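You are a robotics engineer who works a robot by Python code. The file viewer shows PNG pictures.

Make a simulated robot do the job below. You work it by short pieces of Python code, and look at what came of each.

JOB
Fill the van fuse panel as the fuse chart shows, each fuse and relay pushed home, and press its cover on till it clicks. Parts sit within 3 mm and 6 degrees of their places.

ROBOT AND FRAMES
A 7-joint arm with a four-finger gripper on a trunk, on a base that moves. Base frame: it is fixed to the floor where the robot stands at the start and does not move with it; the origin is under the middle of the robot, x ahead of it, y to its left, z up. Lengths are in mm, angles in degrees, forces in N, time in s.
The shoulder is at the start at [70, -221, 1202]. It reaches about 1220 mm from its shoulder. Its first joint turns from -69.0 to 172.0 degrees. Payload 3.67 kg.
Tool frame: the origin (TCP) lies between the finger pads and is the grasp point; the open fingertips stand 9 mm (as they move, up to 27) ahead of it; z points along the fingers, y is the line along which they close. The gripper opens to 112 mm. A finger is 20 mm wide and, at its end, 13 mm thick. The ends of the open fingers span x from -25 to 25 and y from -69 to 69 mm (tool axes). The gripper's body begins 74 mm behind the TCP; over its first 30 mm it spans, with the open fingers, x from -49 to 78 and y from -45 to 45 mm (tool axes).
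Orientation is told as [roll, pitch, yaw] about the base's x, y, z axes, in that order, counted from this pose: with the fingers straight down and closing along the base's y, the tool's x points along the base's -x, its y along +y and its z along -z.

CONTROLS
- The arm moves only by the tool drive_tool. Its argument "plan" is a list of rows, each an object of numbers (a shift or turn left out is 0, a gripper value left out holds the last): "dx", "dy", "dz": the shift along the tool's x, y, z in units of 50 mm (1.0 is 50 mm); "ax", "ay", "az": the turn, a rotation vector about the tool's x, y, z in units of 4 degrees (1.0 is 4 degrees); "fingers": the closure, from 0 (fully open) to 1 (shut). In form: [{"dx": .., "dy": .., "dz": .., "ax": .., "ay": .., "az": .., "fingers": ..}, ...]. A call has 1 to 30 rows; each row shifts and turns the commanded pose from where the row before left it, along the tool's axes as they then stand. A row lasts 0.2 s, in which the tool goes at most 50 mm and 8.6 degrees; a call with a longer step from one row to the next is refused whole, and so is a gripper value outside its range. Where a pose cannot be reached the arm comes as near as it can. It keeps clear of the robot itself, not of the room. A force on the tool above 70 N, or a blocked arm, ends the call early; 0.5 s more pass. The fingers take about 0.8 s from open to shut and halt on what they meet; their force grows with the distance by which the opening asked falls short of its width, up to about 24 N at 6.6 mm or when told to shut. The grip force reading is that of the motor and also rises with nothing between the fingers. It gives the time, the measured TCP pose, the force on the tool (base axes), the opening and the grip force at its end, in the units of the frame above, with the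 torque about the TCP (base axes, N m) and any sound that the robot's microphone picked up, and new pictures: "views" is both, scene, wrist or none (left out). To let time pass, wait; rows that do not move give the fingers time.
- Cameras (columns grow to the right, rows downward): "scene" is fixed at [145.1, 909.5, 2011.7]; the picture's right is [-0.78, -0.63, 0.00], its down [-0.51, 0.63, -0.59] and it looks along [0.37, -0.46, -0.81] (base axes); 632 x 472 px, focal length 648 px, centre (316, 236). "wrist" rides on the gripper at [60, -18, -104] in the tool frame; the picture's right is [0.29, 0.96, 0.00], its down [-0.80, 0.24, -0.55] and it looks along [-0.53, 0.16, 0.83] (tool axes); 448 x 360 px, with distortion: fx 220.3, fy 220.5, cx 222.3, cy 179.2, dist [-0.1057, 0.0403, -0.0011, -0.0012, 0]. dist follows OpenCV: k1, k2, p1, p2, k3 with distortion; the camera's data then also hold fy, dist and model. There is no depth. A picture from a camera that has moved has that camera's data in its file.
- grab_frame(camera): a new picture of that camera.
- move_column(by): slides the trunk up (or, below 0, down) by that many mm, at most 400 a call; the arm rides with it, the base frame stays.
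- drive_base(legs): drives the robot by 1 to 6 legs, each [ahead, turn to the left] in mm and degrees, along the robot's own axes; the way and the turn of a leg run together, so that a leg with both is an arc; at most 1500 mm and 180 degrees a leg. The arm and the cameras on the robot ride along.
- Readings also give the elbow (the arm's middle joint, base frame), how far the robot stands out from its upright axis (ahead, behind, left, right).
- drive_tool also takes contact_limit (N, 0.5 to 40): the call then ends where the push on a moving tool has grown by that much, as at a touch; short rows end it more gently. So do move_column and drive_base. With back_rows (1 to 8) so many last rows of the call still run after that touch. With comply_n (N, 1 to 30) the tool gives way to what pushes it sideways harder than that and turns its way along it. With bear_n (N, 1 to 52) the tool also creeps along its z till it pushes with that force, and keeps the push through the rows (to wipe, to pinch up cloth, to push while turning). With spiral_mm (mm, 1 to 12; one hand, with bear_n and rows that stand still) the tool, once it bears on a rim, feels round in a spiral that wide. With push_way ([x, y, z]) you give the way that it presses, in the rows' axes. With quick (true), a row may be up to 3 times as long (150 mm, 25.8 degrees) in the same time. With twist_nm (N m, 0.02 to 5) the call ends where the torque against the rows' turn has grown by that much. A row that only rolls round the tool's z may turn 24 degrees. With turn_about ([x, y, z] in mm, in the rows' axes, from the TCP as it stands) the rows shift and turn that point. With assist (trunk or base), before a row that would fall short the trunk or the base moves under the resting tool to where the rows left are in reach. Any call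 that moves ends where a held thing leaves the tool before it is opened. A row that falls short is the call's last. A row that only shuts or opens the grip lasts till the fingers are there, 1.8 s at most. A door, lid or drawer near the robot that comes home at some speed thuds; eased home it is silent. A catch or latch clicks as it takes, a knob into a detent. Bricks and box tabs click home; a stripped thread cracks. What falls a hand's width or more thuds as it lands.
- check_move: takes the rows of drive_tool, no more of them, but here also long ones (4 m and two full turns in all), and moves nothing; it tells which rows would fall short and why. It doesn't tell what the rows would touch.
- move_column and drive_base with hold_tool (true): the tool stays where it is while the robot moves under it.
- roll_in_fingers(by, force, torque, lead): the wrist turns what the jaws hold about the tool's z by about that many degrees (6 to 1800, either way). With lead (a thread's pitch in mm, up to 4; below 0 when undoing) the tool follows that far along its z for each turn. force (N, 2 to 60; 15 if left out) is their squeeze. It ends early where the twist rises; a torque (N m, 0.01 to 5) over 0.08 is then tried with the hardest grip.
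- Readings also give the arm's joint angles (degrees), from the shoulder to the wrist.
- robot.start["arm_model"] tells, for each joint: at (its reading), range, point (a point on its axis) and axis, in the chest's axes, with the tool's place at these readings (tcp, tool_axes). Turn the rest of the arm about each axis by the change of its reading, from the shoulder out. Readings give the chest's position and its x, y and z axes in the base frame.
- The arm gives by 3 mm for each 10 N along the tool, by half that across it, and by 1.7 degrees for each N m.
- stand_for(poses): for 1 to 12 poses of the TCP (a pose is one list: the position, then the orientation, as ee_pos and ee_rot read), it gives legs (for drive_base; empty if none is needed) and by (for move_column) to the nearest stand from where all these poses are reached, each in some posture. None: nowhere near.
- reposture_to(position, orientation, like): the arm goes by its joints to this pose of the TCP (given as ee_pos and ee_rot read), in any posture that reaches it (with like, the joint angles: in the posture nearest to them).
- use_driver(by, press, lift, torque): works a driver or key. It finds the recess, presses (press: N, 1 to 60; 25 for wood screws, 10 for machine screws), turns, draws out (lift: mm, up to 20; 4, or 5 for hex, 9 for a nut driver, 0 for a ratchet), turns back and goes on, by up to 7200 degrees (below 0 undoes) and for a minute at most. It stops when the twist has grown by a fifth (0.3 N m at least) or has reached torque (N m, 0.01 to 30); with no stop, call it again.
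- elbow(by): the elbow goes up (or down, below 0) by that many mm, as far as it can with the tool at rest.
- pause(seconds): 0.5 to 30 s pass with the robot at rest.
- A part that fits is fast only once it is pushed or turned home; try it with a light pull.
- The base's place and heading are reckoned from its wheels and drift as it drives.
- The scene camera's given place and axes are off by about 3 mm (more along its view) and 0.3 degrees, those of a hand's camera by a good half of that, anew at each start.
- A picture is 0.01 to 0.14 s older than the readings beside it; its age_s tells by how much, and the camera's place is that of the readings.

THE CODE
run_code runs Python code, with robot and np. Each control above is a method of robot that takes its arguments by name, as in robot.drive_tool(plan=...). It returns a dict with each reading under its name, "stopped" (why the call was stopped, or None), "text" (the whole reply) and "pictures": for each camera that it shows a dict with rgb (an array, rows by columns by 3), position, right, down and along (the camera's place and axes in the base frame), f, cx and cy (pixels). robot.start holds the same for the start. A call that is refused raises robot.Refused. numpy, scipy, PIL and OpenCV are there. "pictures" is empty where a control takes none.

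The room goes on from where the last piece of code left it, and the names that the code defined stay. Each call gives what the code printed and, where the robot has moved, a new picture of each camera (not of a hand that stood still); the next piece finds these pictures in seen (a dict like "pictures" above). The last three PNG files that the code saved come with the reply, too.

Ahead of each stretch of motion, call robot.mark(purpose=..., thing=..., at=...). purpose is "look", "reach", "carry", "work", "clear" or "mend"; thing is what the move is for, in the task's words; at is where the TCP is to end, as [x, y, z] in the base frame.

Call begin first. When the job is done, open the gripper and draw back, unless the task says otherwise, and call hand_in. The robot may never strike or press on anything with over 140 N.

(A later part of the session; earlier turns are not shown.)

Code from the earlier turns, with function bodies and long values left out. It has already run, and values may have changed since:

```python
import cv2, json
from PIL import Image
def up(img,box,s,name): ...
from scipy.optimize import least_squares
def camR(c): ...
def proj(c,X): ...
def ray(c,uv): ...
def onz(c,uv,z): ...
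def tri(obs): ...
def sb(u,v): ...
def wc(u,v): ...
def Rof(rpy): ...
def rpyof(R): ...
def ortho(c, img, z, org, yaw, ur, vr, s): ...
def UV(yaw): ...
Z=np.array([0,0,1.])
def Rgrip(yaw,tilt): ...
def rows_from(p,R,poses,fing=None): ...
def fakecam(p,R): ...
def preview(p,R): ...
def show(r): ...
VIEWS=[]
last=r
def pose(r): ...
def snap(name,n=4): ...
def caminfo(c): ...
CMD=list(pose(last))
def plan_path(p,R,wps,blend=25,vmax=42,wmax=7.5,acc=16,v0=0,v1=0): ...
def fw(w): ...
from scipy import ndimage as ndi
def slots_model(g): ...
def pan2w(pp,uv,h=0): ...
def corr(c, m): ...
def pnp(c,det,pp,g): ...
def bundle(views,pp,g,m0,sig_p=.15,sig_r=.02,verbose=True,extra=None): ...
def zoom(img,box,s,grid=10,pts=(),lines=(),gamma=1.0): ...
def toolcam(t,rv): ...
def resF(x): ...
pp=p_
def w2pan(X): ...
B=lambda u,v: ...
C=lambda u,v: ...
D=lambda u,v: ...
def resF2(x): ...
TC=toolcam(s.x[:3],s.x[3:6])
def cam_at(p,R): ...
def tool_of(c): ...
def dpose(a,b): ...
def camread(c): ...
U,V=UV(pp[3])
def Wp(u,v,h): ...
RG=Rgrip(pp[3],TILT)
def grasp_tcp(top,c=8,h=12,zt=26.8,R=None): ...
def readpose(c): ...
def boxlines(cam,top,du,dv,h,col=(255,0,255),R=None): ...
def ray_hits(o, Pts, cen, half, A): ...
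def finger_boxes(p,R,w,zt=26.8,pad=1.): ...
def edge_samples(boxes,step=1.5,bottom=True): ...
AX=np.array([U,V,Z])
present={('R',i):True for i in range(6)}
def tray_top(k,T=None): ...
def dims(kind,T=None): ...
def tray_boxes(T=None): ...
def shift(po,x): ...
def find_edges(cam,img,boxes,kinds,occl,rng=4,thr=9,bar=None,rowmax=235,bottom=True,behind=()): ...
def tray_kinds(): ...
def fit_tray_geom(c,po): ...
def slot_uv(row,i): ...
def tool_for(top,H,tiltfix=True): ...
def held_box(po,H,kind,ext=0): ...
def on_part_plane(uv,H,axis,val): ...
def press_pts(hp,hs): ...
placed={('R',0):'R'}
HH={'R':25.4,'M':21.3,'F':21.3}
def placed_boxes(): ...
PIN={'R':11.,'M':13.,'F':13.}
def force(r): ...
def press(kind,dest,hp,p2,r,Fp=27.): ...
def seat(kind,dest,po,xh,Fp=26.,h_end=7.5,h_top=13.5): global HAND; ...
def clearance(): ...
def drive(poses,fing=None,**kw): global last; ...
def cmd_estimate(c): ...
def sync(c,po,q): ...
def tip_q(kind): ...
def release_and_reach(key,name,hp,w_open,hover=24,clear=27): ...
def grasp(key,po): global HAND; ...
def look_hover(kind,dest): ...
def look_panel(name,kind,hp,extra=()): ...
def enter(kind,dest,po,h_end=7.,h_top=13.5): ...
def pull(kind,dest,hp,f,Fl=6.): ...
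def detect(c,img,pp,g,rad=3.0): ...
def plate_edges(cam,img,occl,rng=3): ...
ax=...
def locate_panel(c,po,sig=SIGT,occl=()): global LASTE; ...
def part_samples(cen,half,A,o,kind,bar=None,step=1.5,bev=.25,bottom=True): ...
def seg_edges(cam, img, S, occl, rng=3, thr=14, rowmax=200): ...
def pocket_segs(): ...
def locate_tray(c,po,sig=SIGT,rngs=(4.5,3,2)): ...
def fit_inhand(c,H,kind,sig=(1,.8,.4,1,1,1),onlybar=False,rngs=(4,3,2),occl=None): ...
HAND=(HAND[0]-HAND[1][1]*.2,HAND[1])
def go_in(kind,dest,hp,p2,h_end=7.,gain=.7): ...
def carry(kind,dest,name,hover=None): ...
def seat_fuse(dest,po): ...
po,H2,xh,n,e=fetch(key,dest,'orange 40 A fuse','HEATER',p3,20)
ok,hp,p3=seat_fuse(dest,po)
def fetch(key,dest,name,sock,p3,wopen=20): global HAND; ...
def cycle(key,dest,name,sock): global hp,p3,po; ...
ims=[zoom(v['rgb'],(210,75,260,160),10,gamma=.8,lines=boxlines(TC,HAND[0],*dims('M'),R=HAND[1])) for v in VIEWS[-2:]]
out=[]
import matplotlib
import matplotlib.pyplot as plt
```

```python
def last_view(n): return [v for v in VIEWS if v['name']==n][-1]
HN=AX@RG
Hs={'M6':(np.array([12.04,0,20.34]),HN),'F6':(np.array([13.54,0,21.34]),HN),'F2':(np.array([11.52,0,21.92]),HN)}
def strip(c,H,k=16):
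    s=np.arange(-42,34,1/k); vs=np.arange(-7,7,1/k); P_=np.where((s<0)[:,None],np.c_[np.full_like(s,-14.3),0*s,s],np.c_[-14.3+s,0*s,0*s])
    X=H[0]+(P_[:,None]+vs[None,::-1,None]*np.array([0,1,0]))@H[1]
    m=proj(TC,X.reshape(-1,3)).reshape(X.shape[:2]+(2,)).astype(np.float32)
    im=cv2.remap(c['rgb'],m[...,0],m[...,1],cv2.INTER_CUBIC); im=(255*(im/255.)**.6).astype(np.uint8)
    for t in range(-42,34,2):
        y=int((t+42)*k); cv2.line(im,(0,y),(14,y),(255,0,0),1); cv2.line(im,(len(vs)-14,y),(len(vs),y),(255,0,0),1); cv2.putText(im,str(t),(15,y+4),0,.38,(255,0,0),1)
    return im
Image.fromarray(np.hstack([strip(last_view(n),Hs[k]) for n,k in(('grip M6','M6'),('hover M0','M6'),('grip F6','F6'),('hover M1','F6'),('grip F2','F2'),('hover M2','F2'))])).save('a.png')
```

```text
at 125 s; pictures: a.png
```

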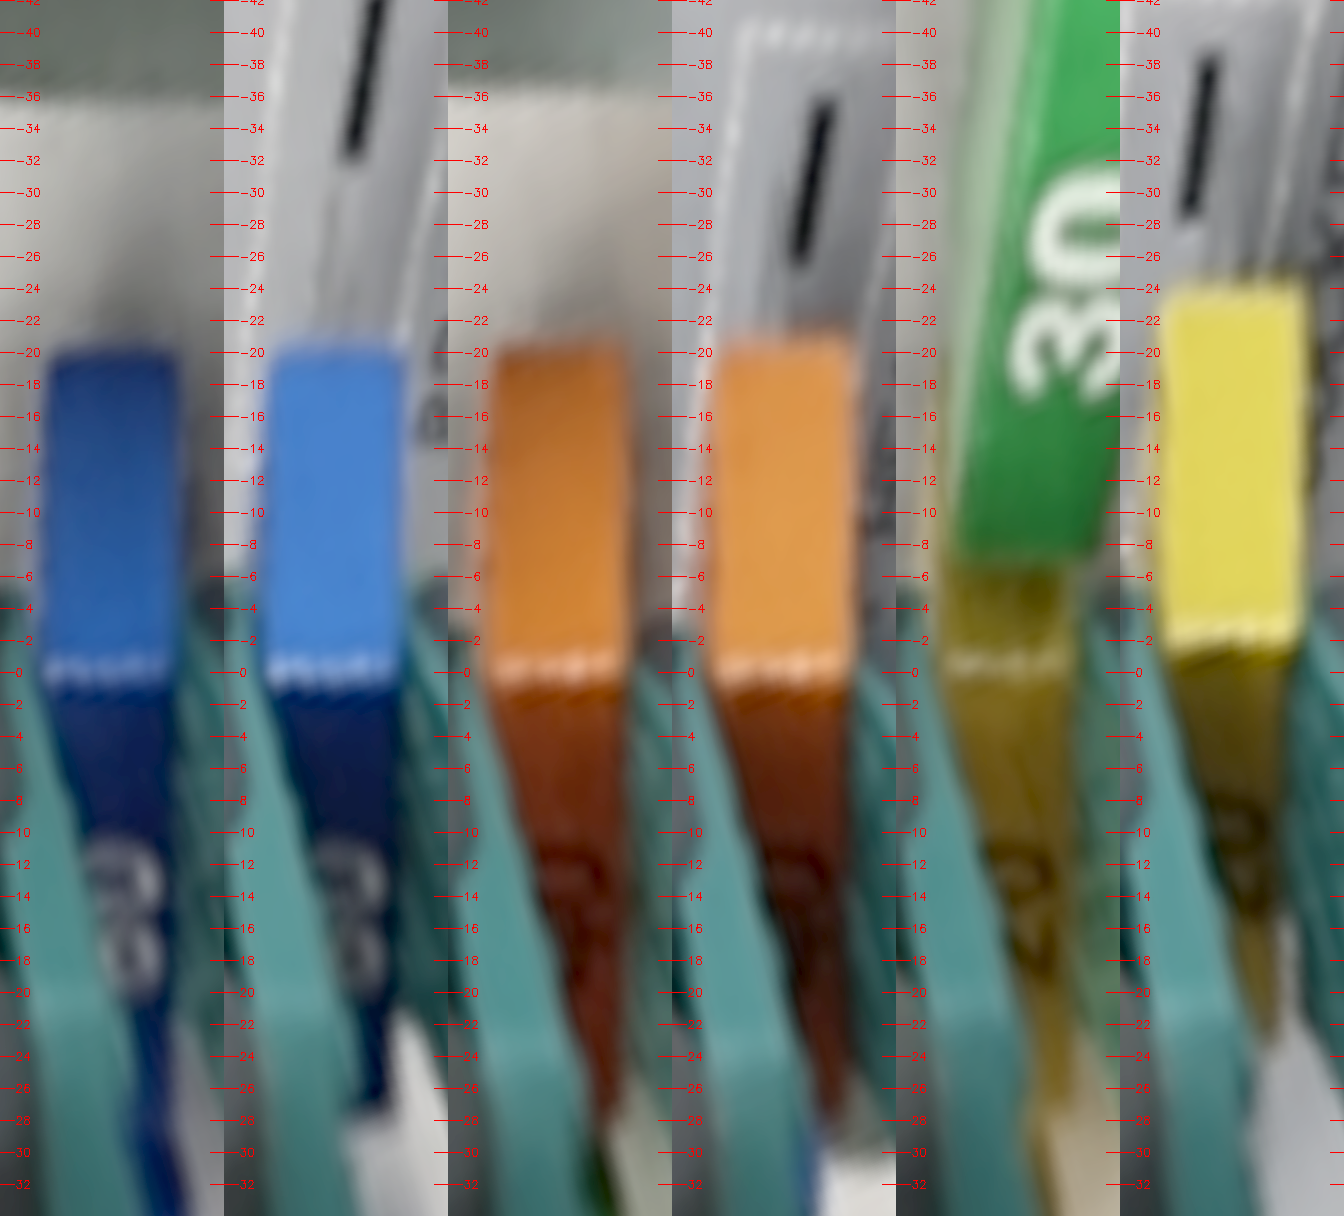

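```python
def s_point(s): return np.array([-14.3,0,s]) if s<0 else np.array([-14.3+s,0,0])
def moved(H,x,piv=np.array([-4,0,-4.])):
    a=np.radians(x[2]); Q=np.array([[np.cos(a),0,-np.sin(a)],[0,1,0],[np.sin(a),0,np.cos(a)]])  # +: the left end rises
    t=piv+np.array([x[0],0,x[1]])-Q@piv
    return H[0]+t@H[1],Q.T@H[1]
pairs=[(-21.2,-24.4),(-.45,-2.6),(10.3,7.4),(19.7,15.8),(27.5,23.4)]
H0=Hs['F2']
for su in(.3,1,3):
    def res(x):
        H=moved(H0,x); return np.r_[[(proj(TC,H[0]+s_point(a)@H[1])-proj(TC,H0[0]+s_point(b)@H0[1]))[0,1]/.3 for a,b in pairs],x[0]/su]
    s=least_squares(res,np.zeros(3)); H=moved(H0,s.x); print(su,np.round(s.x,2),np.round(s.fun*.3,2),'tip shift',np.round(H0[1]@(H[0]-H[1][2]*33-(H0[0]-H0[1][2]*33)),2))
    if su==1: Hy=H
```

```text
0.3 [-0.17 -2.41 -1.8 ] [ 0.4   0.03 -0.23  0.1  -0.26 -0.17] tip shift [-1.08  0.   -2.52]
1 [-0.83 -1.86 -1.93] [ 0.18  0.03 -0.18  0.17 -0.17 -0.25] tip shift [-1.81  0.   -1.98]
3 [-1.27 -1.49 -2.01] [ 0.03  0.03 -0.15  0.22 -0.12 -0.13] tip shift [-2.29  0.   -1.62]
at 125 s; pictures: none, as the robot has not moved
```

```python
HAND=(Hy[0]-Hy[1][1]*.1,Hy[1]); print(clearance())
ok,hp,p3=seat_fuse(('M',2),po); print(ok)
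Image.fromarray(np.hstack([strip(v,HAND) for v in VIEWS[-5:]])).save('a.png')
```

```text
(8.0, array([-8.2, -9.3]))
   above read-home [ 0.73  0.9  13.92 -0.17  0.05  0.08] vis-home [ 0.24  1.22 13.63 -0.19  0.02  0.09] 7 0.12
{'stopped': None, 'time': 127.2, 'ee_pos': [643.5, 241.0, 919.2], 'ee_rot': [-0.2, -32.0, 102.3], 'wrist_force': [-1.0, 0.4, 3.9], 'torque': [0.03, 0.06, -0.02], 'grip_width': 9.2, 'gripper_force': 24.0}
   enter read-home [ 0.63 -0.77  7.32 -0.19  0.13  0.05] vis-home [-0.47 -0.26  7.37 -0.21  0.08  0.1 ] 7 0.1
press F(u,v,z) [-2.7 -0.1 25.6] ['heard: snap'] None 9.2
   pressed read-home [ 0.47 -0.39  0.45 -0.64  0.2   0.04] vis-home [-0.48 -0.63  0.79 -0.63  0.12  0.09] 7 0.12
pull F [-2.7  0.6 -9.3] [] None
   pulled read-home [-0.83  0.33  1.87 -0.1  -0.12 -0.02] vis-home [-0.18 -0.12  2.03 -0.08 -0.18  0.03] 7 0.11
in hand [-1.61  0.31  0.1  -0.09 -0.1   0.31] 0.97
False
at 130 s; pictures: scene, wrist, c.png, a.png
```

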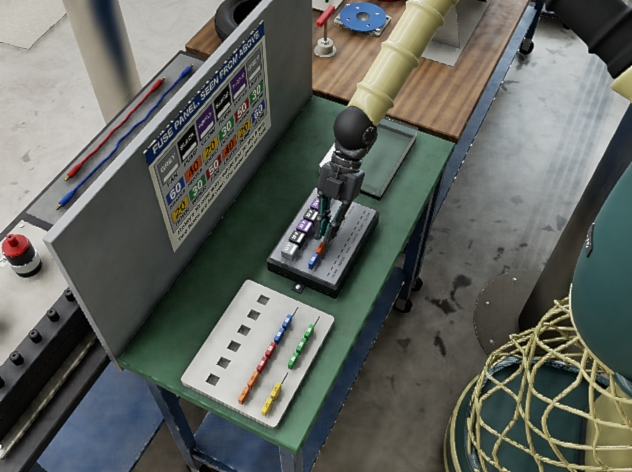

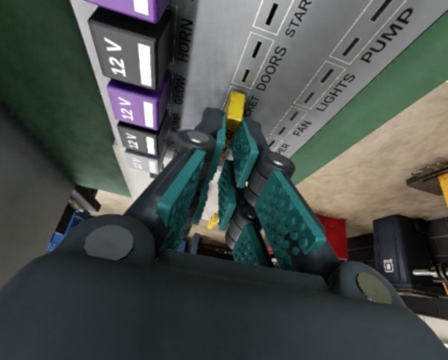

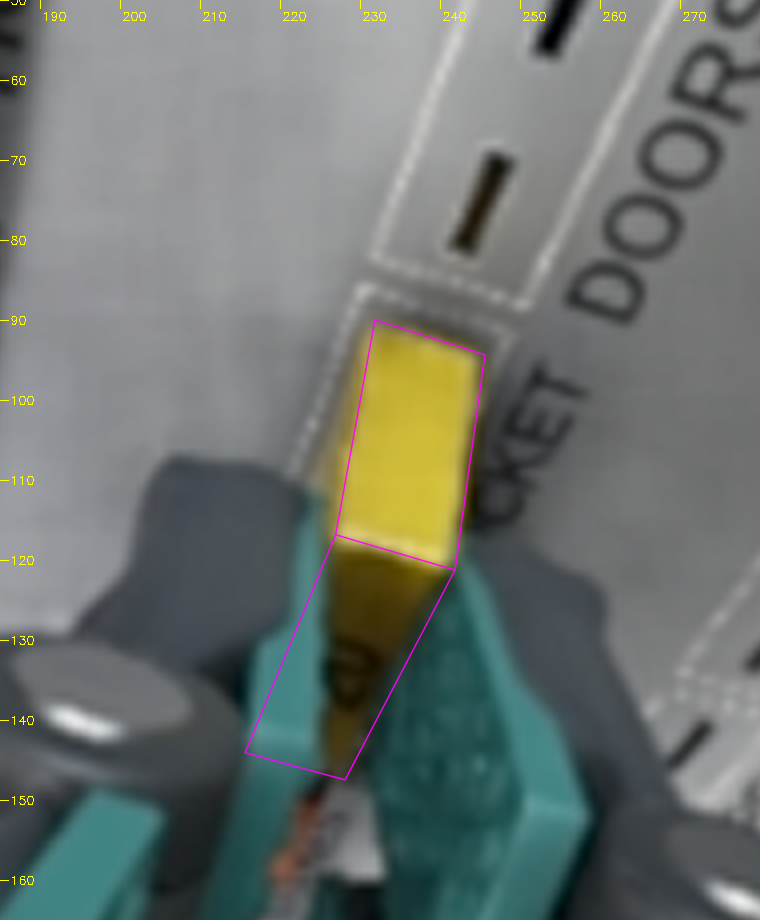

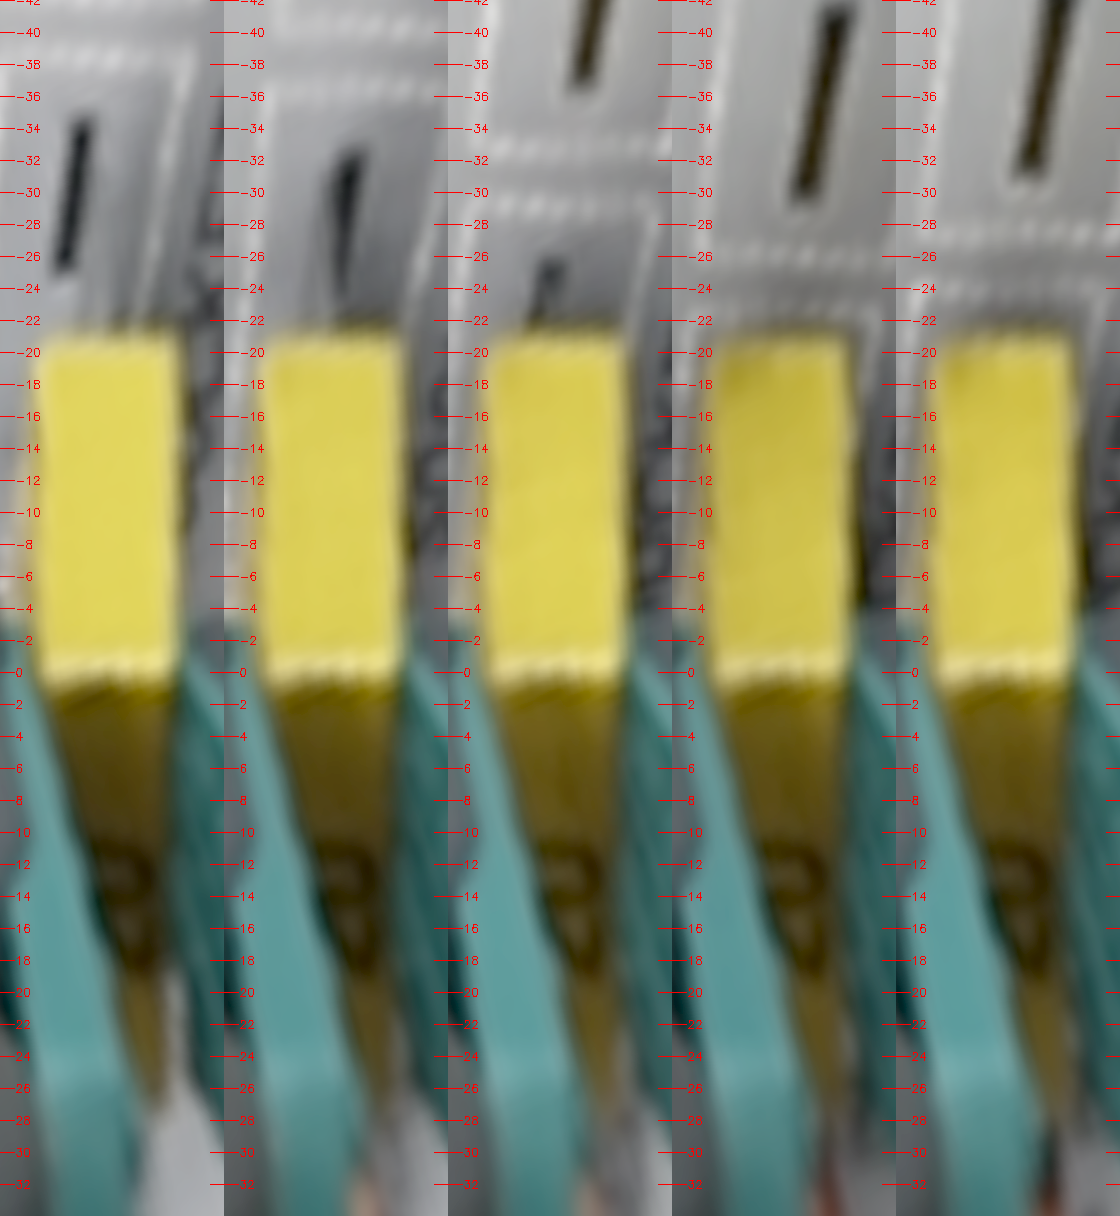

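```python
dest=('M',2)
robot.mark(purpose='work',thing='ease off the yellow fuse',at=list(p3[0]-Z*1.2))
r=drive([(p3[0]-Z*.6,CMD[1])]*3); f=force(r); print(np.round(f,1),[l for l in r['text'].split('\n') if 'heard' in l])
c,p4=look_panel('eased','M',hp,placed_boxes())
```

```text
[-0.6  0.9  3.2] []
   eased read-home [-1.55  0.43  2.23 -0.11  0.18  0.05] vis-home [-0.46 -0.15  2.02 -0.08  0.13  0.07] 7 0.09
at 131 s; pictures: scene, wrist
```

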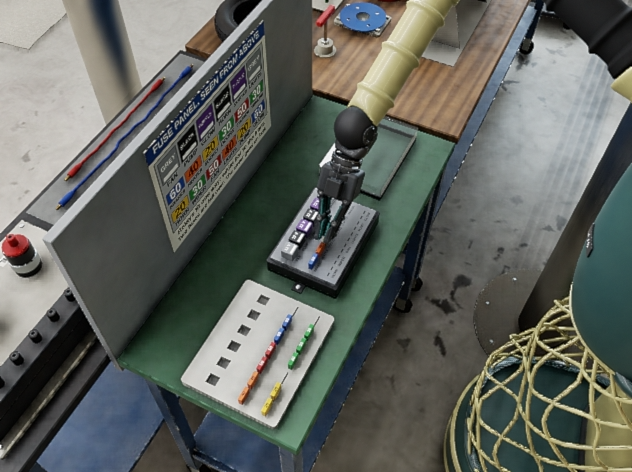

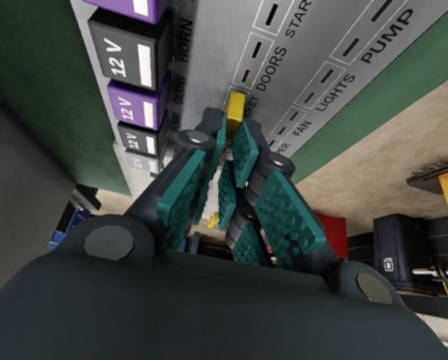

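```python
robot.mark(purpose='mend',thing='press the yellow fuse home again',at=list(hp[0]))
r,f,heard,p3=press('M',dest,(hp[0]+Z*.8,hp[1]),p4,r,Fp=20)
print(dpose(p3,hp))
```

```text
press F(u,v,z) [-2.3 -3.2 22.3] [] None 9.2
   pressed read-home [-0.72  0.2   0.07 -0.    0.24  0.02] vis-home [-0.57  0.07  0.05 -0.    0.19  0.08] 7 0.1
[-0.57  0.07  0.85 -0.    0.19  0.08]
at 132 s; pictures: scene, wrist
```

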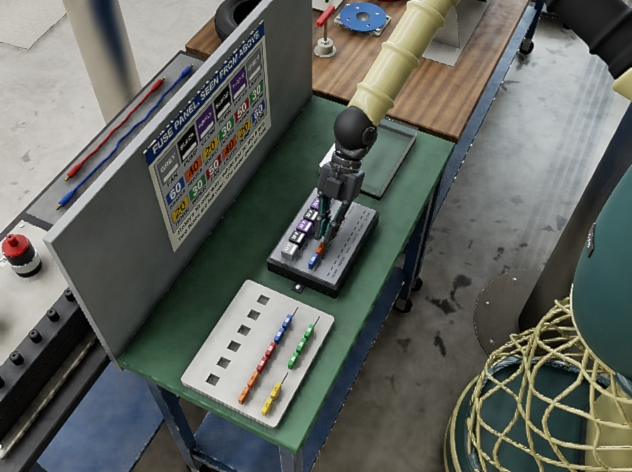

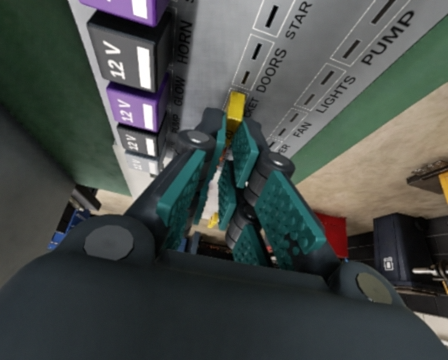

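```python
KZ=.41
placed[dest]='M'; CMD[0]=p3[0]-Z*f[2]*KZ-(U*f[0]+V*f[1])*.2
def carry(kind,dest,name,hover=None):
    hover=hover or PIN[kind]+7
    home=Wp(*slot_uv(*dest),HH[kind]); hp=tool_for(home,HAND); hov=(hp[0]+Z*hover,hp[1])
    robot.mark(purpose='carry',thing=name,at=list(hp[0]))
    inway=[k for k in placed if k[0]==dest[0] and k[1]<dest[1]]
    cross=dest[0]=='F' and (CMD[0]-pp[:3])@V>-50
    hi=hp[0][2]+PIN[kind]+(HH[kind]+9 if (inway or cross) else 16)
    lift=[(CMD[0]+Z*h,CMD[1]) for h in(1.5,4.5,8.5,13.5)]; s0=lift[-1][0]
    p1=CMD[0]+Z*44; p1b=CMD[0]-U*30; p1b[2]=max(hi,p1[2]+10)
    p2=hov[0]+U*(0 if inway else 12); p2[2]=hi
    ps,pk=plan_path(s0,CMD[1],[(p1,CMD[1]),(p1b,hp[1]),(p2,hp[1]),hov],blend=[9,18,10 if inway else 12],acc=10,v0=4)
    r=drive(lift+ps+[ps[-1]]); show(r)
    if r['stopped']: print(r['text']); raise RuntimeError('stopped')
    return look_hover(kind,dest)
def pull(kind,dest,hp,f,Fl=3.5):
    robot.mark(purpose='work',thing='light pull on the fuse',at=list(hp[0]))
    z0=PRESSED[0][2]
    D=(f[2]+3.5)*KZ; p0=CMD[0].copy(); R=CMD[1]
    r=drive([(p0+Z*D*k,R) for k in(.45,.8,.95,1,1,1)]); f=force(r); print('pull F',np.round(f,1),[l for l in r['text'].split('\n') if 'heard' in l],r['stopped'])
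    c,p3=look_panel('pulled',kind,hp,placed_boxes())
    Image.fromarray(np.hstack([strip(v,HAND,10) for v in VIEWS[-6:]])).save('c.png')
    print('rose by',round(p3[0][2]-z0,2)); ok=f[2]<0 and p3[0][2]-z0<.5
    CMD[0]=p3[0]-Z*f[2]*KZ-(U*f[0]+V*f[1])*.2
    return ok,p3
_press=press
def press(*a,**k):
    global PRESSED
    out=_press(*a,**k); PRESSED=out[3]; return out
def face_edges(c,H):
    # where the end face begins and ends along the unrolled fuse (mm); about -20.8 and 0.8 when it has not slipped
    s=np.arange(-30,8,.1); P_=np.where((s<0)[:,None],np.c_[np.full_like(s,-14.3),0*s,s],np.c_[-14.3+s,0*s,0*s]); vs=np.linspace(-2,2,9)
    X=H[0]+(P_[:,None]+vs[None,:,None]*np.array([0,1,0]))@H[1]; m=proj(TC,X.reshape(-1,3)).reshape(X.shape[:2]+(2,)).astype(np.float32)
    im=cv2.remap(c['rgb'].astype(np.float32),m[...,0],m[...,1],cv2.INTER_CUBIC).mean(1)
    ch=im.max(1)-im.min(1); g1=np.gradient(ndi.gaussian_filter1d(ch,3)); g2=-np.gradient(ndi.gaussian_filter1d(im.mean(1),3))
    return round(s[np.where(s<-14,g1,-9).argmax()],1),round(s[np.where(s>-7,g2,-9).argmax()],1)
print([face_edges(last_view(n),Hs[k]) for n,k in(('hover M0','M6'),('hover M1','F6'),('hover M2','F2'))])
def cycle(key,dest,name,sock):
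    global p3,hp,po
    po,H2,xh,n,e=fetch(key,dest,name,sock,p3)
    fe=face_edges(VIEWS[-1],HAND); print('face edges',fe)
    assert n+len(LASTE['P'])/6>=5 and e<.5 and abs(fe[0]+20.8)<1.2 and abs(fe[1]-1)<1.3
    ok,hp,p3=seat_fuse(dest,po); print(name,sock,ok); assert ok
cycle(('F',5),('M',3),'green 30 A fuse','DOORS')
```

```text
[(np.float64(-20.4), np.float64(0.6)), (np.float64(-20.6), np.float64(0.4)), (np.float64(-23.9), np.float64(-1.9))]
{'stopped': None, 'time': 134.9, 'ee_pos': [538.5, 433.5, 903.8], 'ee_rot': [-0.2, -30.2, 102.3], 'wrist_force': [-0.1, 0.1, 0.2], 'torque': [-0.02, 0.01, 0.01], 'grip_width': 19.9, 'gripper_force': 0.1}
read-cmd [ 1.91 -2.01 -1.09 -0.16  0.18  0.07] vis-cmd [ 1.56 -1.15 -1.4  -0.17  0.16  0.05] 188 0.35
   vis-DR [ 2.26  0.02 -1.12 -0.15  0.14  0.04]
{'stopped': None, 'time': 137.0, 'ee_pos': [540.7, 431.0, 880.7], 'ee_rot': [-0.2, -30.3, 102.4], 'wrist_force': [-0.1, 0.5, 0.0], 'torque': [0.05, 0.0, -0.03], 'grip_width': 9.2, 'gripper_force': 24.1}
grip vis-cmd [-1.59 -0.01  1.07 -0.14  0.28  0.16] 115 0.42 read-cmd [-1.07 -1.07  0.54 -0.19  0.31  0.13]
   vis-DR [ 0.59  0.22  0.01 -0.12  0.25  0.14]
top in tool [11.34  0.05 22.08]
finger A clearance, corner (5.9, array([ -9.4, -11. ]))
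{'stopped': None, 'time': 140.8, 'ee_pos': [653.2, 207.2, 928.2], 'ee_rot': [-0.2, -30.3, 102.4], 'wrist_force': [-0.5, -0.6, 0.2], 'torque': [0.03, 0.01, 0.02], 'grip_width': 9.2, 'gripper_force': 24.1}
hover vis-cmd [-0.37  0.61 -0.37 -0.31 -0.02  0.1 ] 7 0.2 [0.16 0.2  0.15 0.13 0.12 0.09] read-cmd [ 0.02  1.4  -0.6  -0.17  0.02  0.09]
in hand [-1.47  0.08  0.11 -0.03 -0.1   0.25] 0.84
   vis-DR [ 0.26  0.64 -0.3  -0.29 -0.03  0.07]
face edges (np.float64(-21.1), np.float64(0.0))
   above read-home [ 0.37  0.32 14.36 -0.21  0.03  0.1 ] vis-home [ 0.15 -0.07 13.94 -0.23  0.    0.12] 7 0.12
{'stopped': None, 'time': 142.8, 'ee_pos': [650.3, 206.6, 918.2], 'ee_rot': [-0.5, -30.5, 102.5], 'wrist_force': [1.9, -0.4, 3.8], 'torque': [0.02, -0.11, -0.04], 'grip_width': 9.2, 'gripper_force': 23.8}
   enter read-home [ 0.38 -1.05  8.5  -0.53  0.16  0.07] vis-home [ 0.19 -0.8   8.69 -0.56  0.13  0.1 ] 7 0.1
press F(u,v,z) [ 1.1  1.4 19.9] ['heard: snap'] None 9.2
   pressed read-home [ 0.73 -1.26  0.15 -0.58  0.31  0.02] vis-home [ 0.24 -0.68  0.08 -0.58  0.29  0.06] 5 0.05
pull F [-1.   1.7  0.5] [] None
   pulled read-home [ 0.81 -0.13  0.65 -0.12  0.01 -0.02] vis-home [ 0.55 -0.31  0.06 -0.11 -0.03  0.05] 6 0.08
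rose by -0.02
green 30 A fuse DOORS False
Traceback (most recent call last):
  File "code61", line 46, in <module>
    cycle(('F',5),('M',3),'green 30 A fuse','DOORS')
    ~~~~~^^^^^^^^^^^^^^^^^^^^^^^^^^^^^^^^^^^^^^^^^^^
  File "code61", line 45, in cycle
    ok,hp,p3=seat_fuse(dest,po); print(name,sock,ok); assert ok
                                                             ^^
AssertionError
at 146 s; pictures: scene, wrist, a.png, b.png, c.png
```

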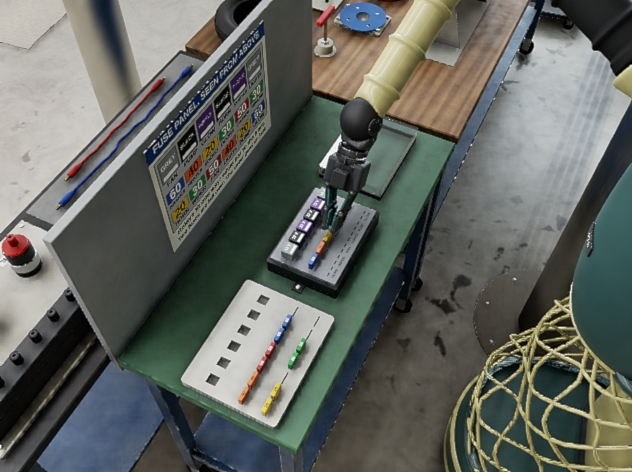

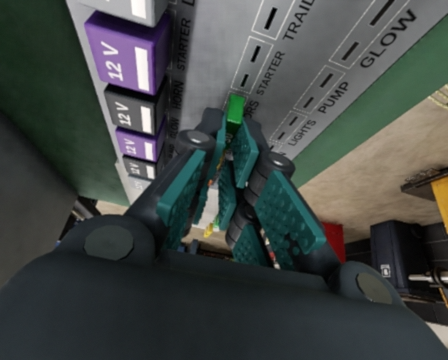

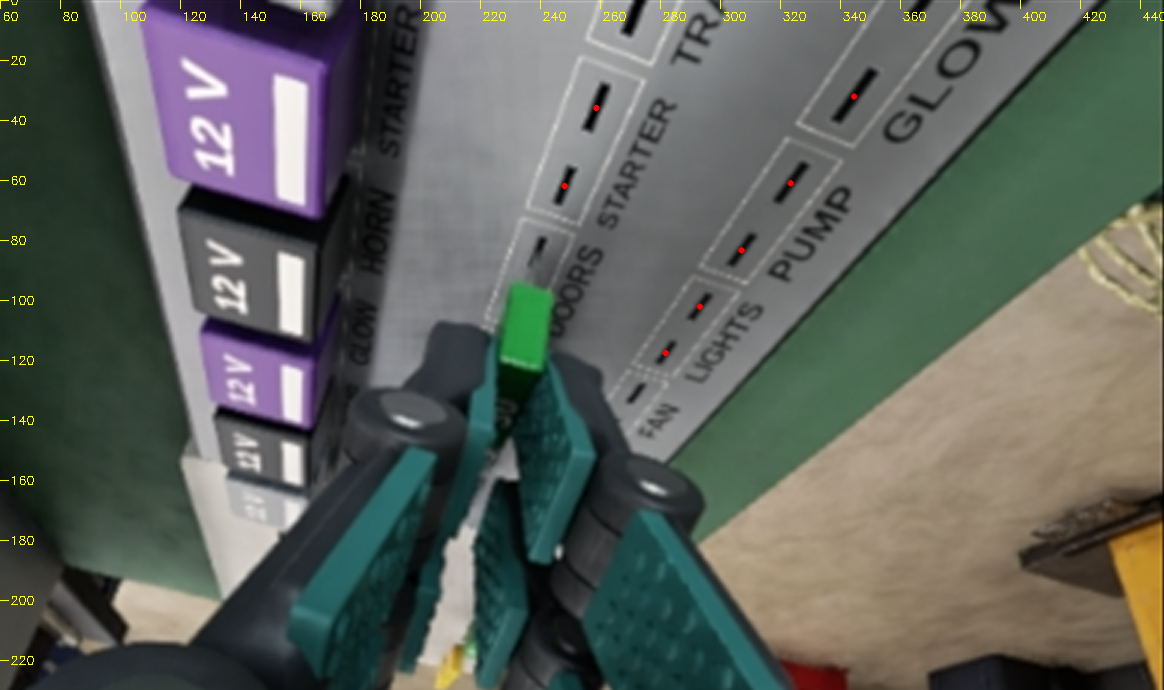

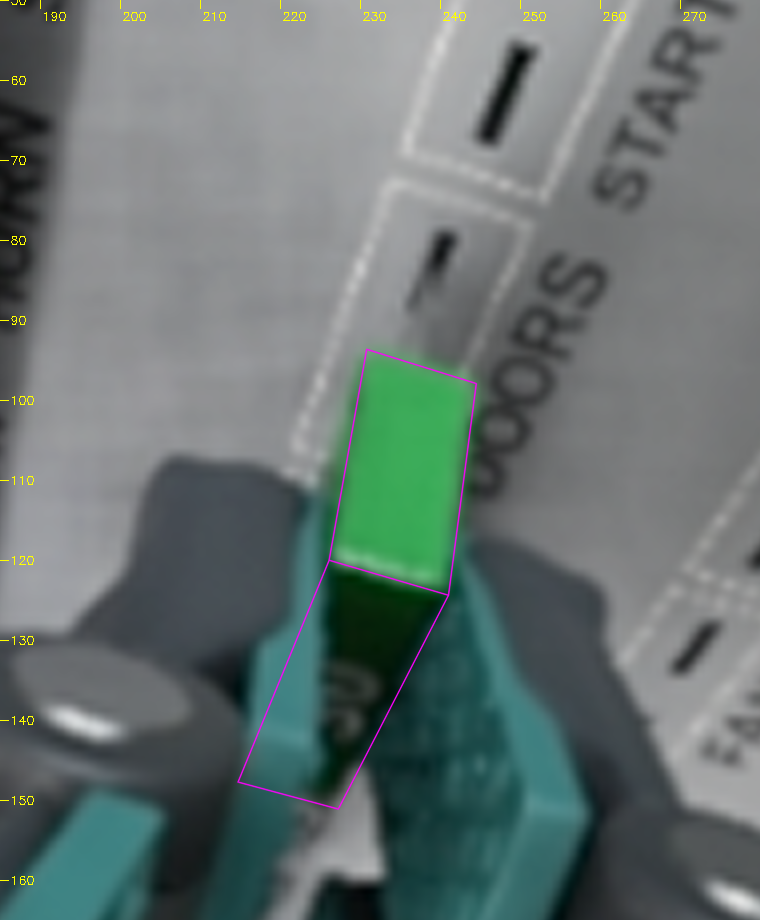

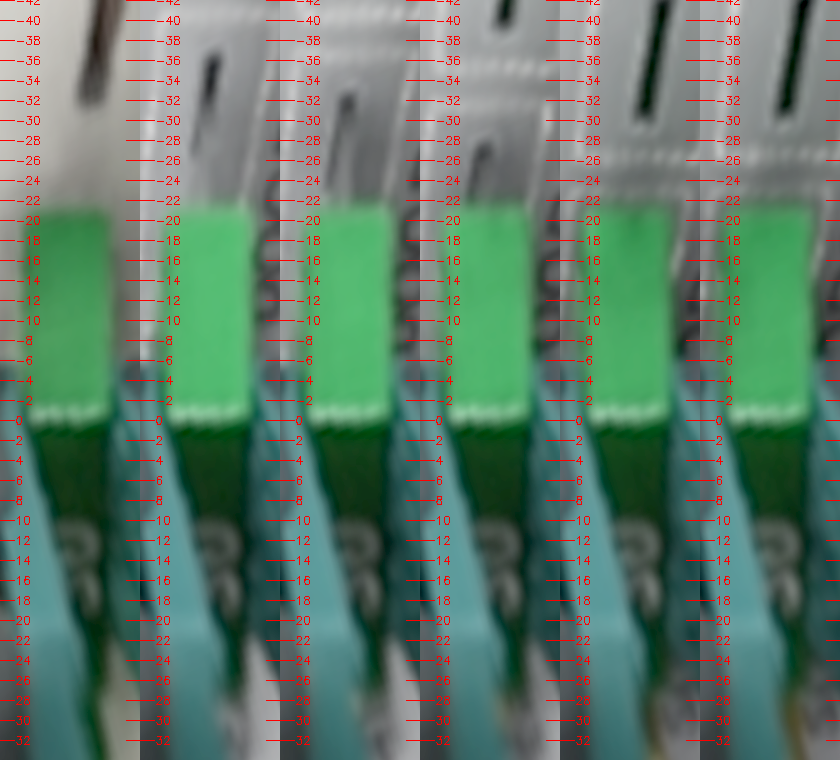

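```python
def pull(kind,dest,hp,f,Fl=3.5,again=False):
    robot.mark(purpose='work',thing='light pull on the fuse',at=list(hp[0]))
    z0=PRESSED[0][2]
    if not again:
        D=(f[2]+3.5)*KZ; p0=CMD[0].copy(); R=CMD[1]
        r=drive([(p0+Z*D*k,R) for k in(.45,.8,.95,1,1,1)]); f=force(r); print('pull F',np.round(f,1),[l for l in r['text'].split('\n') if 'heard' in l],r['stopped'])
    if f[2]>-1.2:
        p1=CMD[0]+Z*min((f[2]+3)*.35,2); r=drive([(p1,CMD[1])]*3); f=force(r); print('pull F',np.round(f,1))
    c,p3=look_panel('pulled',kind,hp,placed_boxes())
    Image.fromarray(np.hstack([strip(v,HAND,10) for v in VIEWS[-6:]])).save('c.png')
    print('rose by',round(p3[0][2]-z0,2)); ok=f[2]<0 and p3[0][2]-z0<.5
    CMD[0]=p3[0]-Z*f[2]*KZ-(U*f[0]+V*f[1])*.2
    return ok,p3
dest=('M',3)
ok,p3=pull('M',dest,hp,force(last),again=True); assert ok; placed[dest]='M'
cycle(('M',3),('M',4),'red 50 A fuse','STARTER')
```

```text
pull F [-0.8  3.7 -2.2]
   pulled read-home [ 0.74 -0.32  0.67 -0.28 -0.02 -0.02] vis-home [ 0.54 -0.47  0.06 -0.27 -0.04  0.05] 6 0.07
rose by -0.01
{'stopped': None, 'time': 149.8, 'ee_pos': [575.6, 509.9, 906.3], 'ee_rot': [0.1, -30.1, 102.1], 'wrist_force': [-0.4, 0.0, 0.5], 'torque': [0.04, 0.03, 0.03], 'grip_width': 19.8, 'gripper_force': 0.0}
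read-cmd [-1.37 -0.5   1.08  0.03  0.13  0.07] vis-cmd [-1.4   0.28  1.14 -0.06  0.13  0.01] 290 0.3
   vis-DR [-0.16 -0.11  0.03 -0.06  0.12 -0.01]
{'stopped': None, 'time': 151.8, 'ee_pos': [575.7, 511.6, 879.8], 'ee_rot': [0.0, -30.2, 102.1], 'wrist_force': [0.5, -0.4, 0.5], 'torque': [-0.02, -0.02, -0.01], 'grip_width': 9.4, 'gripper_force': 24.2}
grip vis-cmd [ 0.01  0.07  0.14 -0.13  0.19 -0.01] 186 0.3 read-cmd [ 0.42  0.15  0.6  -0.04  0.19  0.03]
   vis-DR [-0.37  0.08 -0.03 -0.11  0.16 -0.03]
top in tool [12.22  0.12 20.49]
finger A clearance, corner (4.0, array([ -7.9, -11.9]))
{'stopped': None, 'time': 155.9, 'ee_pos': [661.4, 173.3, 928.0], 'ee_rot': [0.0, -30.2, 102.1], 'wrist_force': [0.6, -0.8, 0.4], 'torque': [-0.02, -0.01, -0.01], 'grip_width': 9.4, 'gripper_force': 23.7}
hover vis-cmd [-1.96  0.93  0.21 -0.16 -0.02  0.05] 6 0.18 [0.16 0.2  0.16 0.13 0.13 0.09] read-cmd [-2.47  1.4  -0.07 -0.03  0.02  0.03]
in hand [-1.03  0.14  0.11 -0.08 -0.08  0.25] 0.75
   vis-DR [-1.97  0.89  0.3  -0.15 -0.04  0.03]
face edges (np.float64(-20.8), np.float64(0.1))
   above read-home [ 0.85 -1.48 13.35  0.01 -0.05  0.03] vis-home [ 0.9  -1.1  13.25 -0.03 -0.08  0.12] 6 0.1
{'stopped': "stopped in row 5: the force on the tool changed by as much as was asked; the commanded pose now lies on the row's line, as far along as the tool got", 'time': 158.3, 'ee_pos': [658.4, 174.5, 917.1], 'ee_rot': [0.1, -30.2, 102.1], 'wrist_force': [-1.0, -1.4, -1.6], 'torque': [-0.01, 0.07, 0.01], 'grip_width': 9.4, 'gripper_force': 23.8}
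   enter read-home [0.3  0.08 7.22 0.06 0.03 0.09] vis-home [ 0.18 -0.19  7.57  0.04 -0.02  0.15] 6 0.09
press F(u,v,z) [-3.3  1.5 18.1] ['heard: snap'] None 9.4
   pressed read-home [ 0.43 -0.95  0.29 -0.54 -0.07 -0.05] vis-home [ 0.28 -0.68  0.42 -0.55 -0.14  0.07] 6 0.12
pull F [-1.   2.  -0.5] [] None
pull F [-3.1  3.6 -3. ]
   pulled read-home [ 0.41 -0.87  0.3  -0.39 -0.15  0.01] vis-home [ 0.4  -0.63  0.38 -0.39 -0.21  0.1 ] 5 0.12
rose by -0.05
red 50 A fuse STARTER True
at 162 s; pictures: scene, wrist, a.png, b.png, c.png
```

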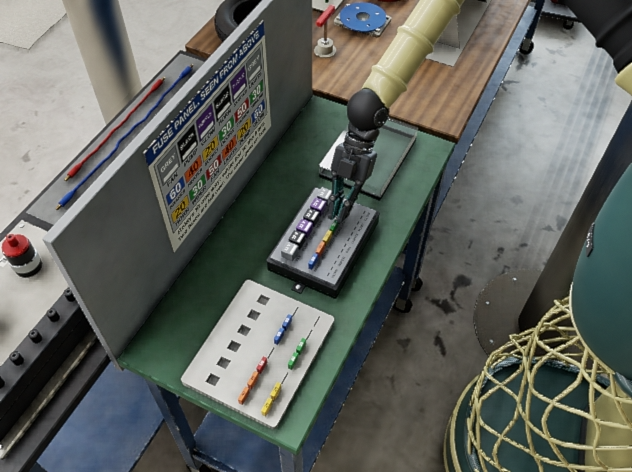

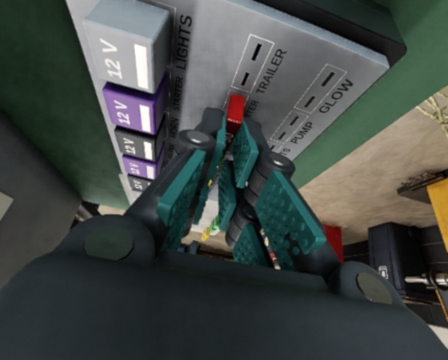

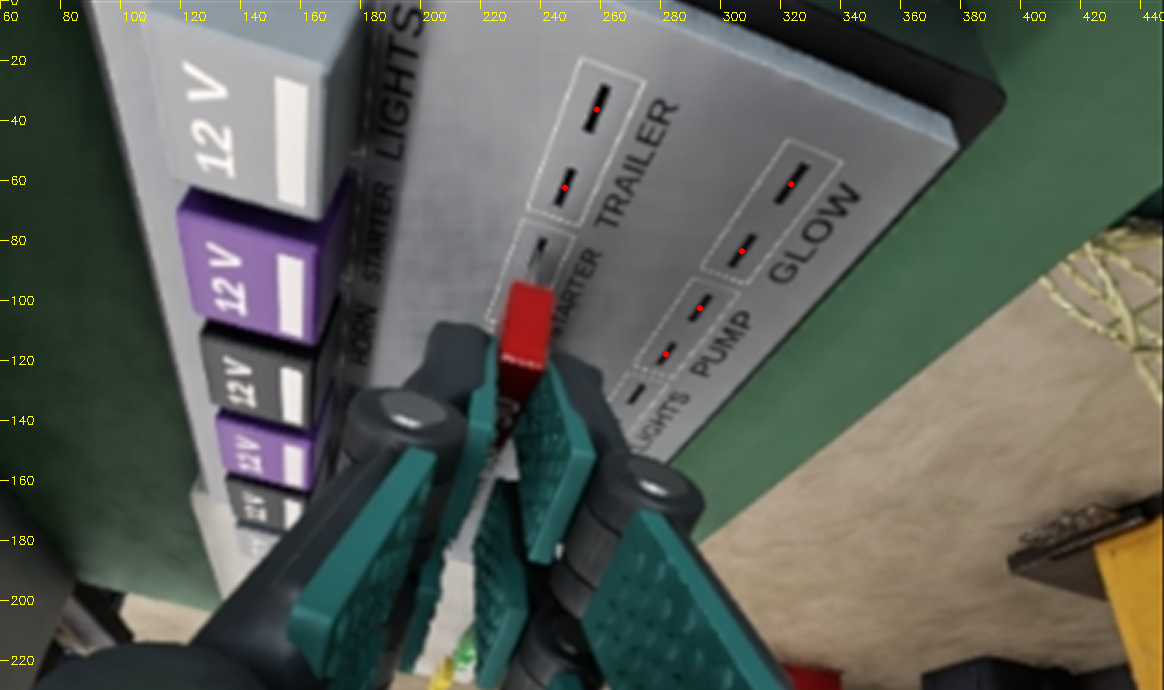

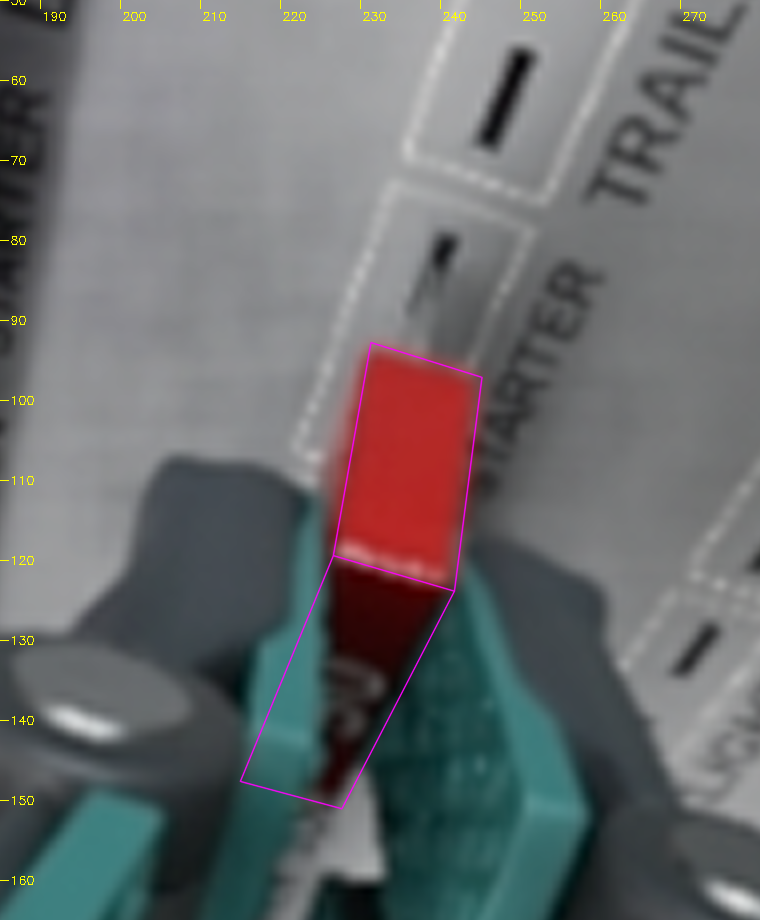

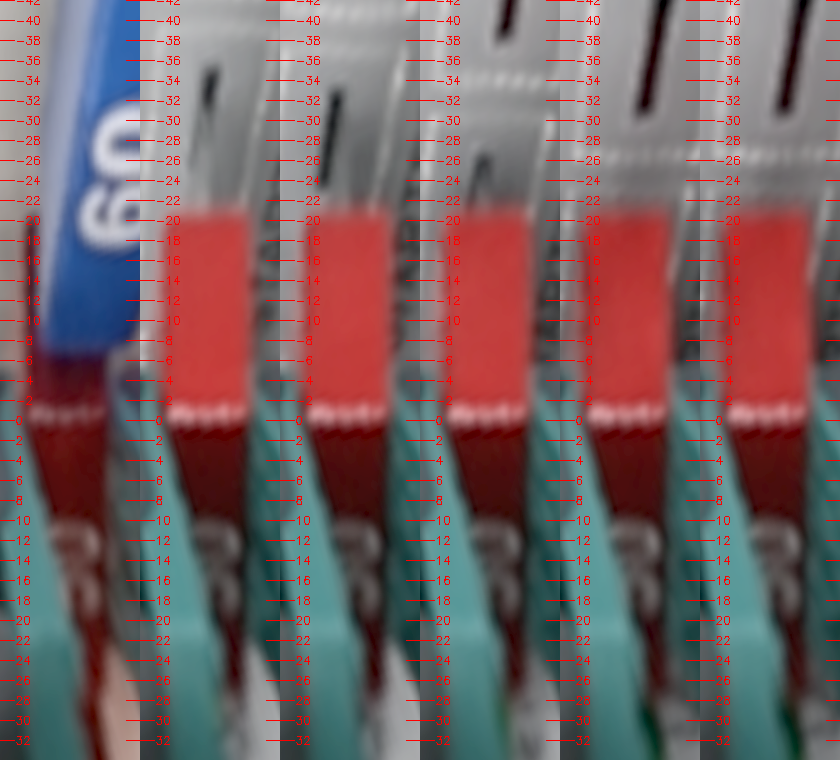

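```python
def seat_fuse(dest,po):
    kind='M'; hp=tool_for(Wp(*slot_uv(*dest),HH[kind]),HAND); q=tip_q(kind)
    robot.mark(purpose='work',thing='push the fuse home',at=list(hp[0]))
    tgt=hp[0]+Z*(PIN[kind]+3); lat=CMD[0]-tgt; lat[2]=0; tgt=tgt+lat*.25
    if CMD[0][2]<tgt[2]: tgt[2]=CMD[0][2]
    r=drive([((CMD[0]+tgt)/2,hp[1]),(tgt,hp[1]),(tgt,hp[1])]); assert not r['stopped']
    c,p2=look_panel('above',kind,hp,placed_boxes())
    err=AX@((p2[0]+p2[1]@q)-(hp[0]+hp[1]@q))
    if np.abs(err[:2]).max()>2.5: print('far off',err); return False,hp,p2
    p2,r=go_in(kind,dest,hp,p2,h_end=7.3,gain=.8)
    h=p2[0][2]-hp[0][2]
    if h>PIN[kind]-1.5: print('NOT IN',h); return False,hp,p2
    r,f,heard,p3=press(kind,dest,hp,p2,r,Fp=23)
    if not heard or p3[0][2]-hp[0][2]>1.5: print('NO SNAP'); return False,hp,p3
    ok,p3=pull(kind,dest,hp,f)
    if ok: placed[dest]=kind
    return ok,hp,p3
cycle(('F',4),('M',5),'green 30 A fuse','TRAILER')
```

```text
{'stopped': None, 'time': 165.3, 'ee_pos': [535.0, 466.9, 905.7], 'ee_rot': [0.2, -30.2, 102.2], 'wrist_force': [0.5, -0.6, 0.6], 'torque': [0.02, 0.0, 0.0], 'grip_width': 19.8, 'gripper_force': 0.0}
read-cmd [-0.02  0.83  2.56  0.19  0.15  0.2 ] vis-cmd [0.52 1.29 2.28 0.26 0.13 0.16] 215 0.43
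   vis-DR [ 0.54  0.47 -0.28  0.08 -0.02 -0.03]
{'stopped': None, 'time': 167.7, 'ee_pos': [534.3, 465.5, 877.1], 'ee_rot': [-0.1, -29.8, 101.7], 'wrist_force': [0.5, 0.2, 0.1], 'torque': [0.01, -0.01, -0.03], 'grip_width': 9.1, 'gripper_force': 23.2}
grip vis-cmd [-1.4   0.32 -3.03 -0.06 -0.16 -0.31] 125 0.39 read-cmd [-0.73 -0.15 -3.02 -0.07 -0.15 -0.39]
   vis-DR [-0.76  0.6  -1.66 -0.02 -0.08 -0.11]
top in tool [ 9.29  0.35 18.51]
finger A clearance, corner (1.6, array([ -9.5, -15. ]))
{'stopped': None, 'time': 172.0, 'ee_pos': [664.4, 142.4, 926.9], 'ee_rot': [-0.1, -29.8, 101.7], 'wrist_force': [-0.2, -0.5, 0.5], 'torque': [-0.01, 0.0, -0.01], 'grip_width': 9.1, 'gripper_force': 23.8}
hover vis-cmd [ 1.04 -1.13  2.3  -0.1  -0.08 -0.41] 3 0.13 [0.21 0.18 0.22 0.11 0.13 0.09] read-cmd [ 1.8  -1.3   1.92 -0.09 -0.07 -0.38]
in hand [-1.8   0.32  0.1  -0.07 -0.11  0.32] 0.87
   vis-DR [-0.03  0.19  0.42 -0.07 -0.05 -0.3 ]
face edges (np.float64(-21.1), np.float64(-0.2))
   above read-home [ 0.35 -0.31 14.66  0.03 -0.01  0.24] vis-home [ 0.28 -0.19 14.43  0.03 -0.02  0.21] 2 0.12
{'stopped': None, 'time': 174.0, 'ee_pos': [666.1, 140.4, 914.3], 'ee_rot': [-0.1, -29.8, 102.3], 'wrist_force': [0.0, -0.4, 3.6], 'torque': [-0.04, -0.02, 0.0], 'grip_width': 9.1, 'gripper_force': 23.9}
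   enter read-home [ 0.13 -0.34  9.37 -0.07 -0.04  0.15] vis-home [-0.27 -0.04  9.77 -0.07 -0.05  0.12] 2 0.09
press F(u,v,z) [ 0.6 -2.  26.3] ['heard: snap'] None 9.1
   pressed read-home [ 0.1  -0.06  0.46 -0.14  0.09  0.22] vis-home [-0.68  0.1   0.85 -0.13  0.09  0.19] 1 0.08
pull F [ 0.9 -0.9 -3.2] [] None
   pulled read-home [-0.15  1.02  0.09  0.1   0.01  0.15] vis-home [-0.57  0.28  0.94  0.12  0.01  0.13] 1 0.07
rose by 0.09
green 30 A fuse TRAILER True
at 177 s; pictures: scene, wrist, a.png, b.png, c.png
```

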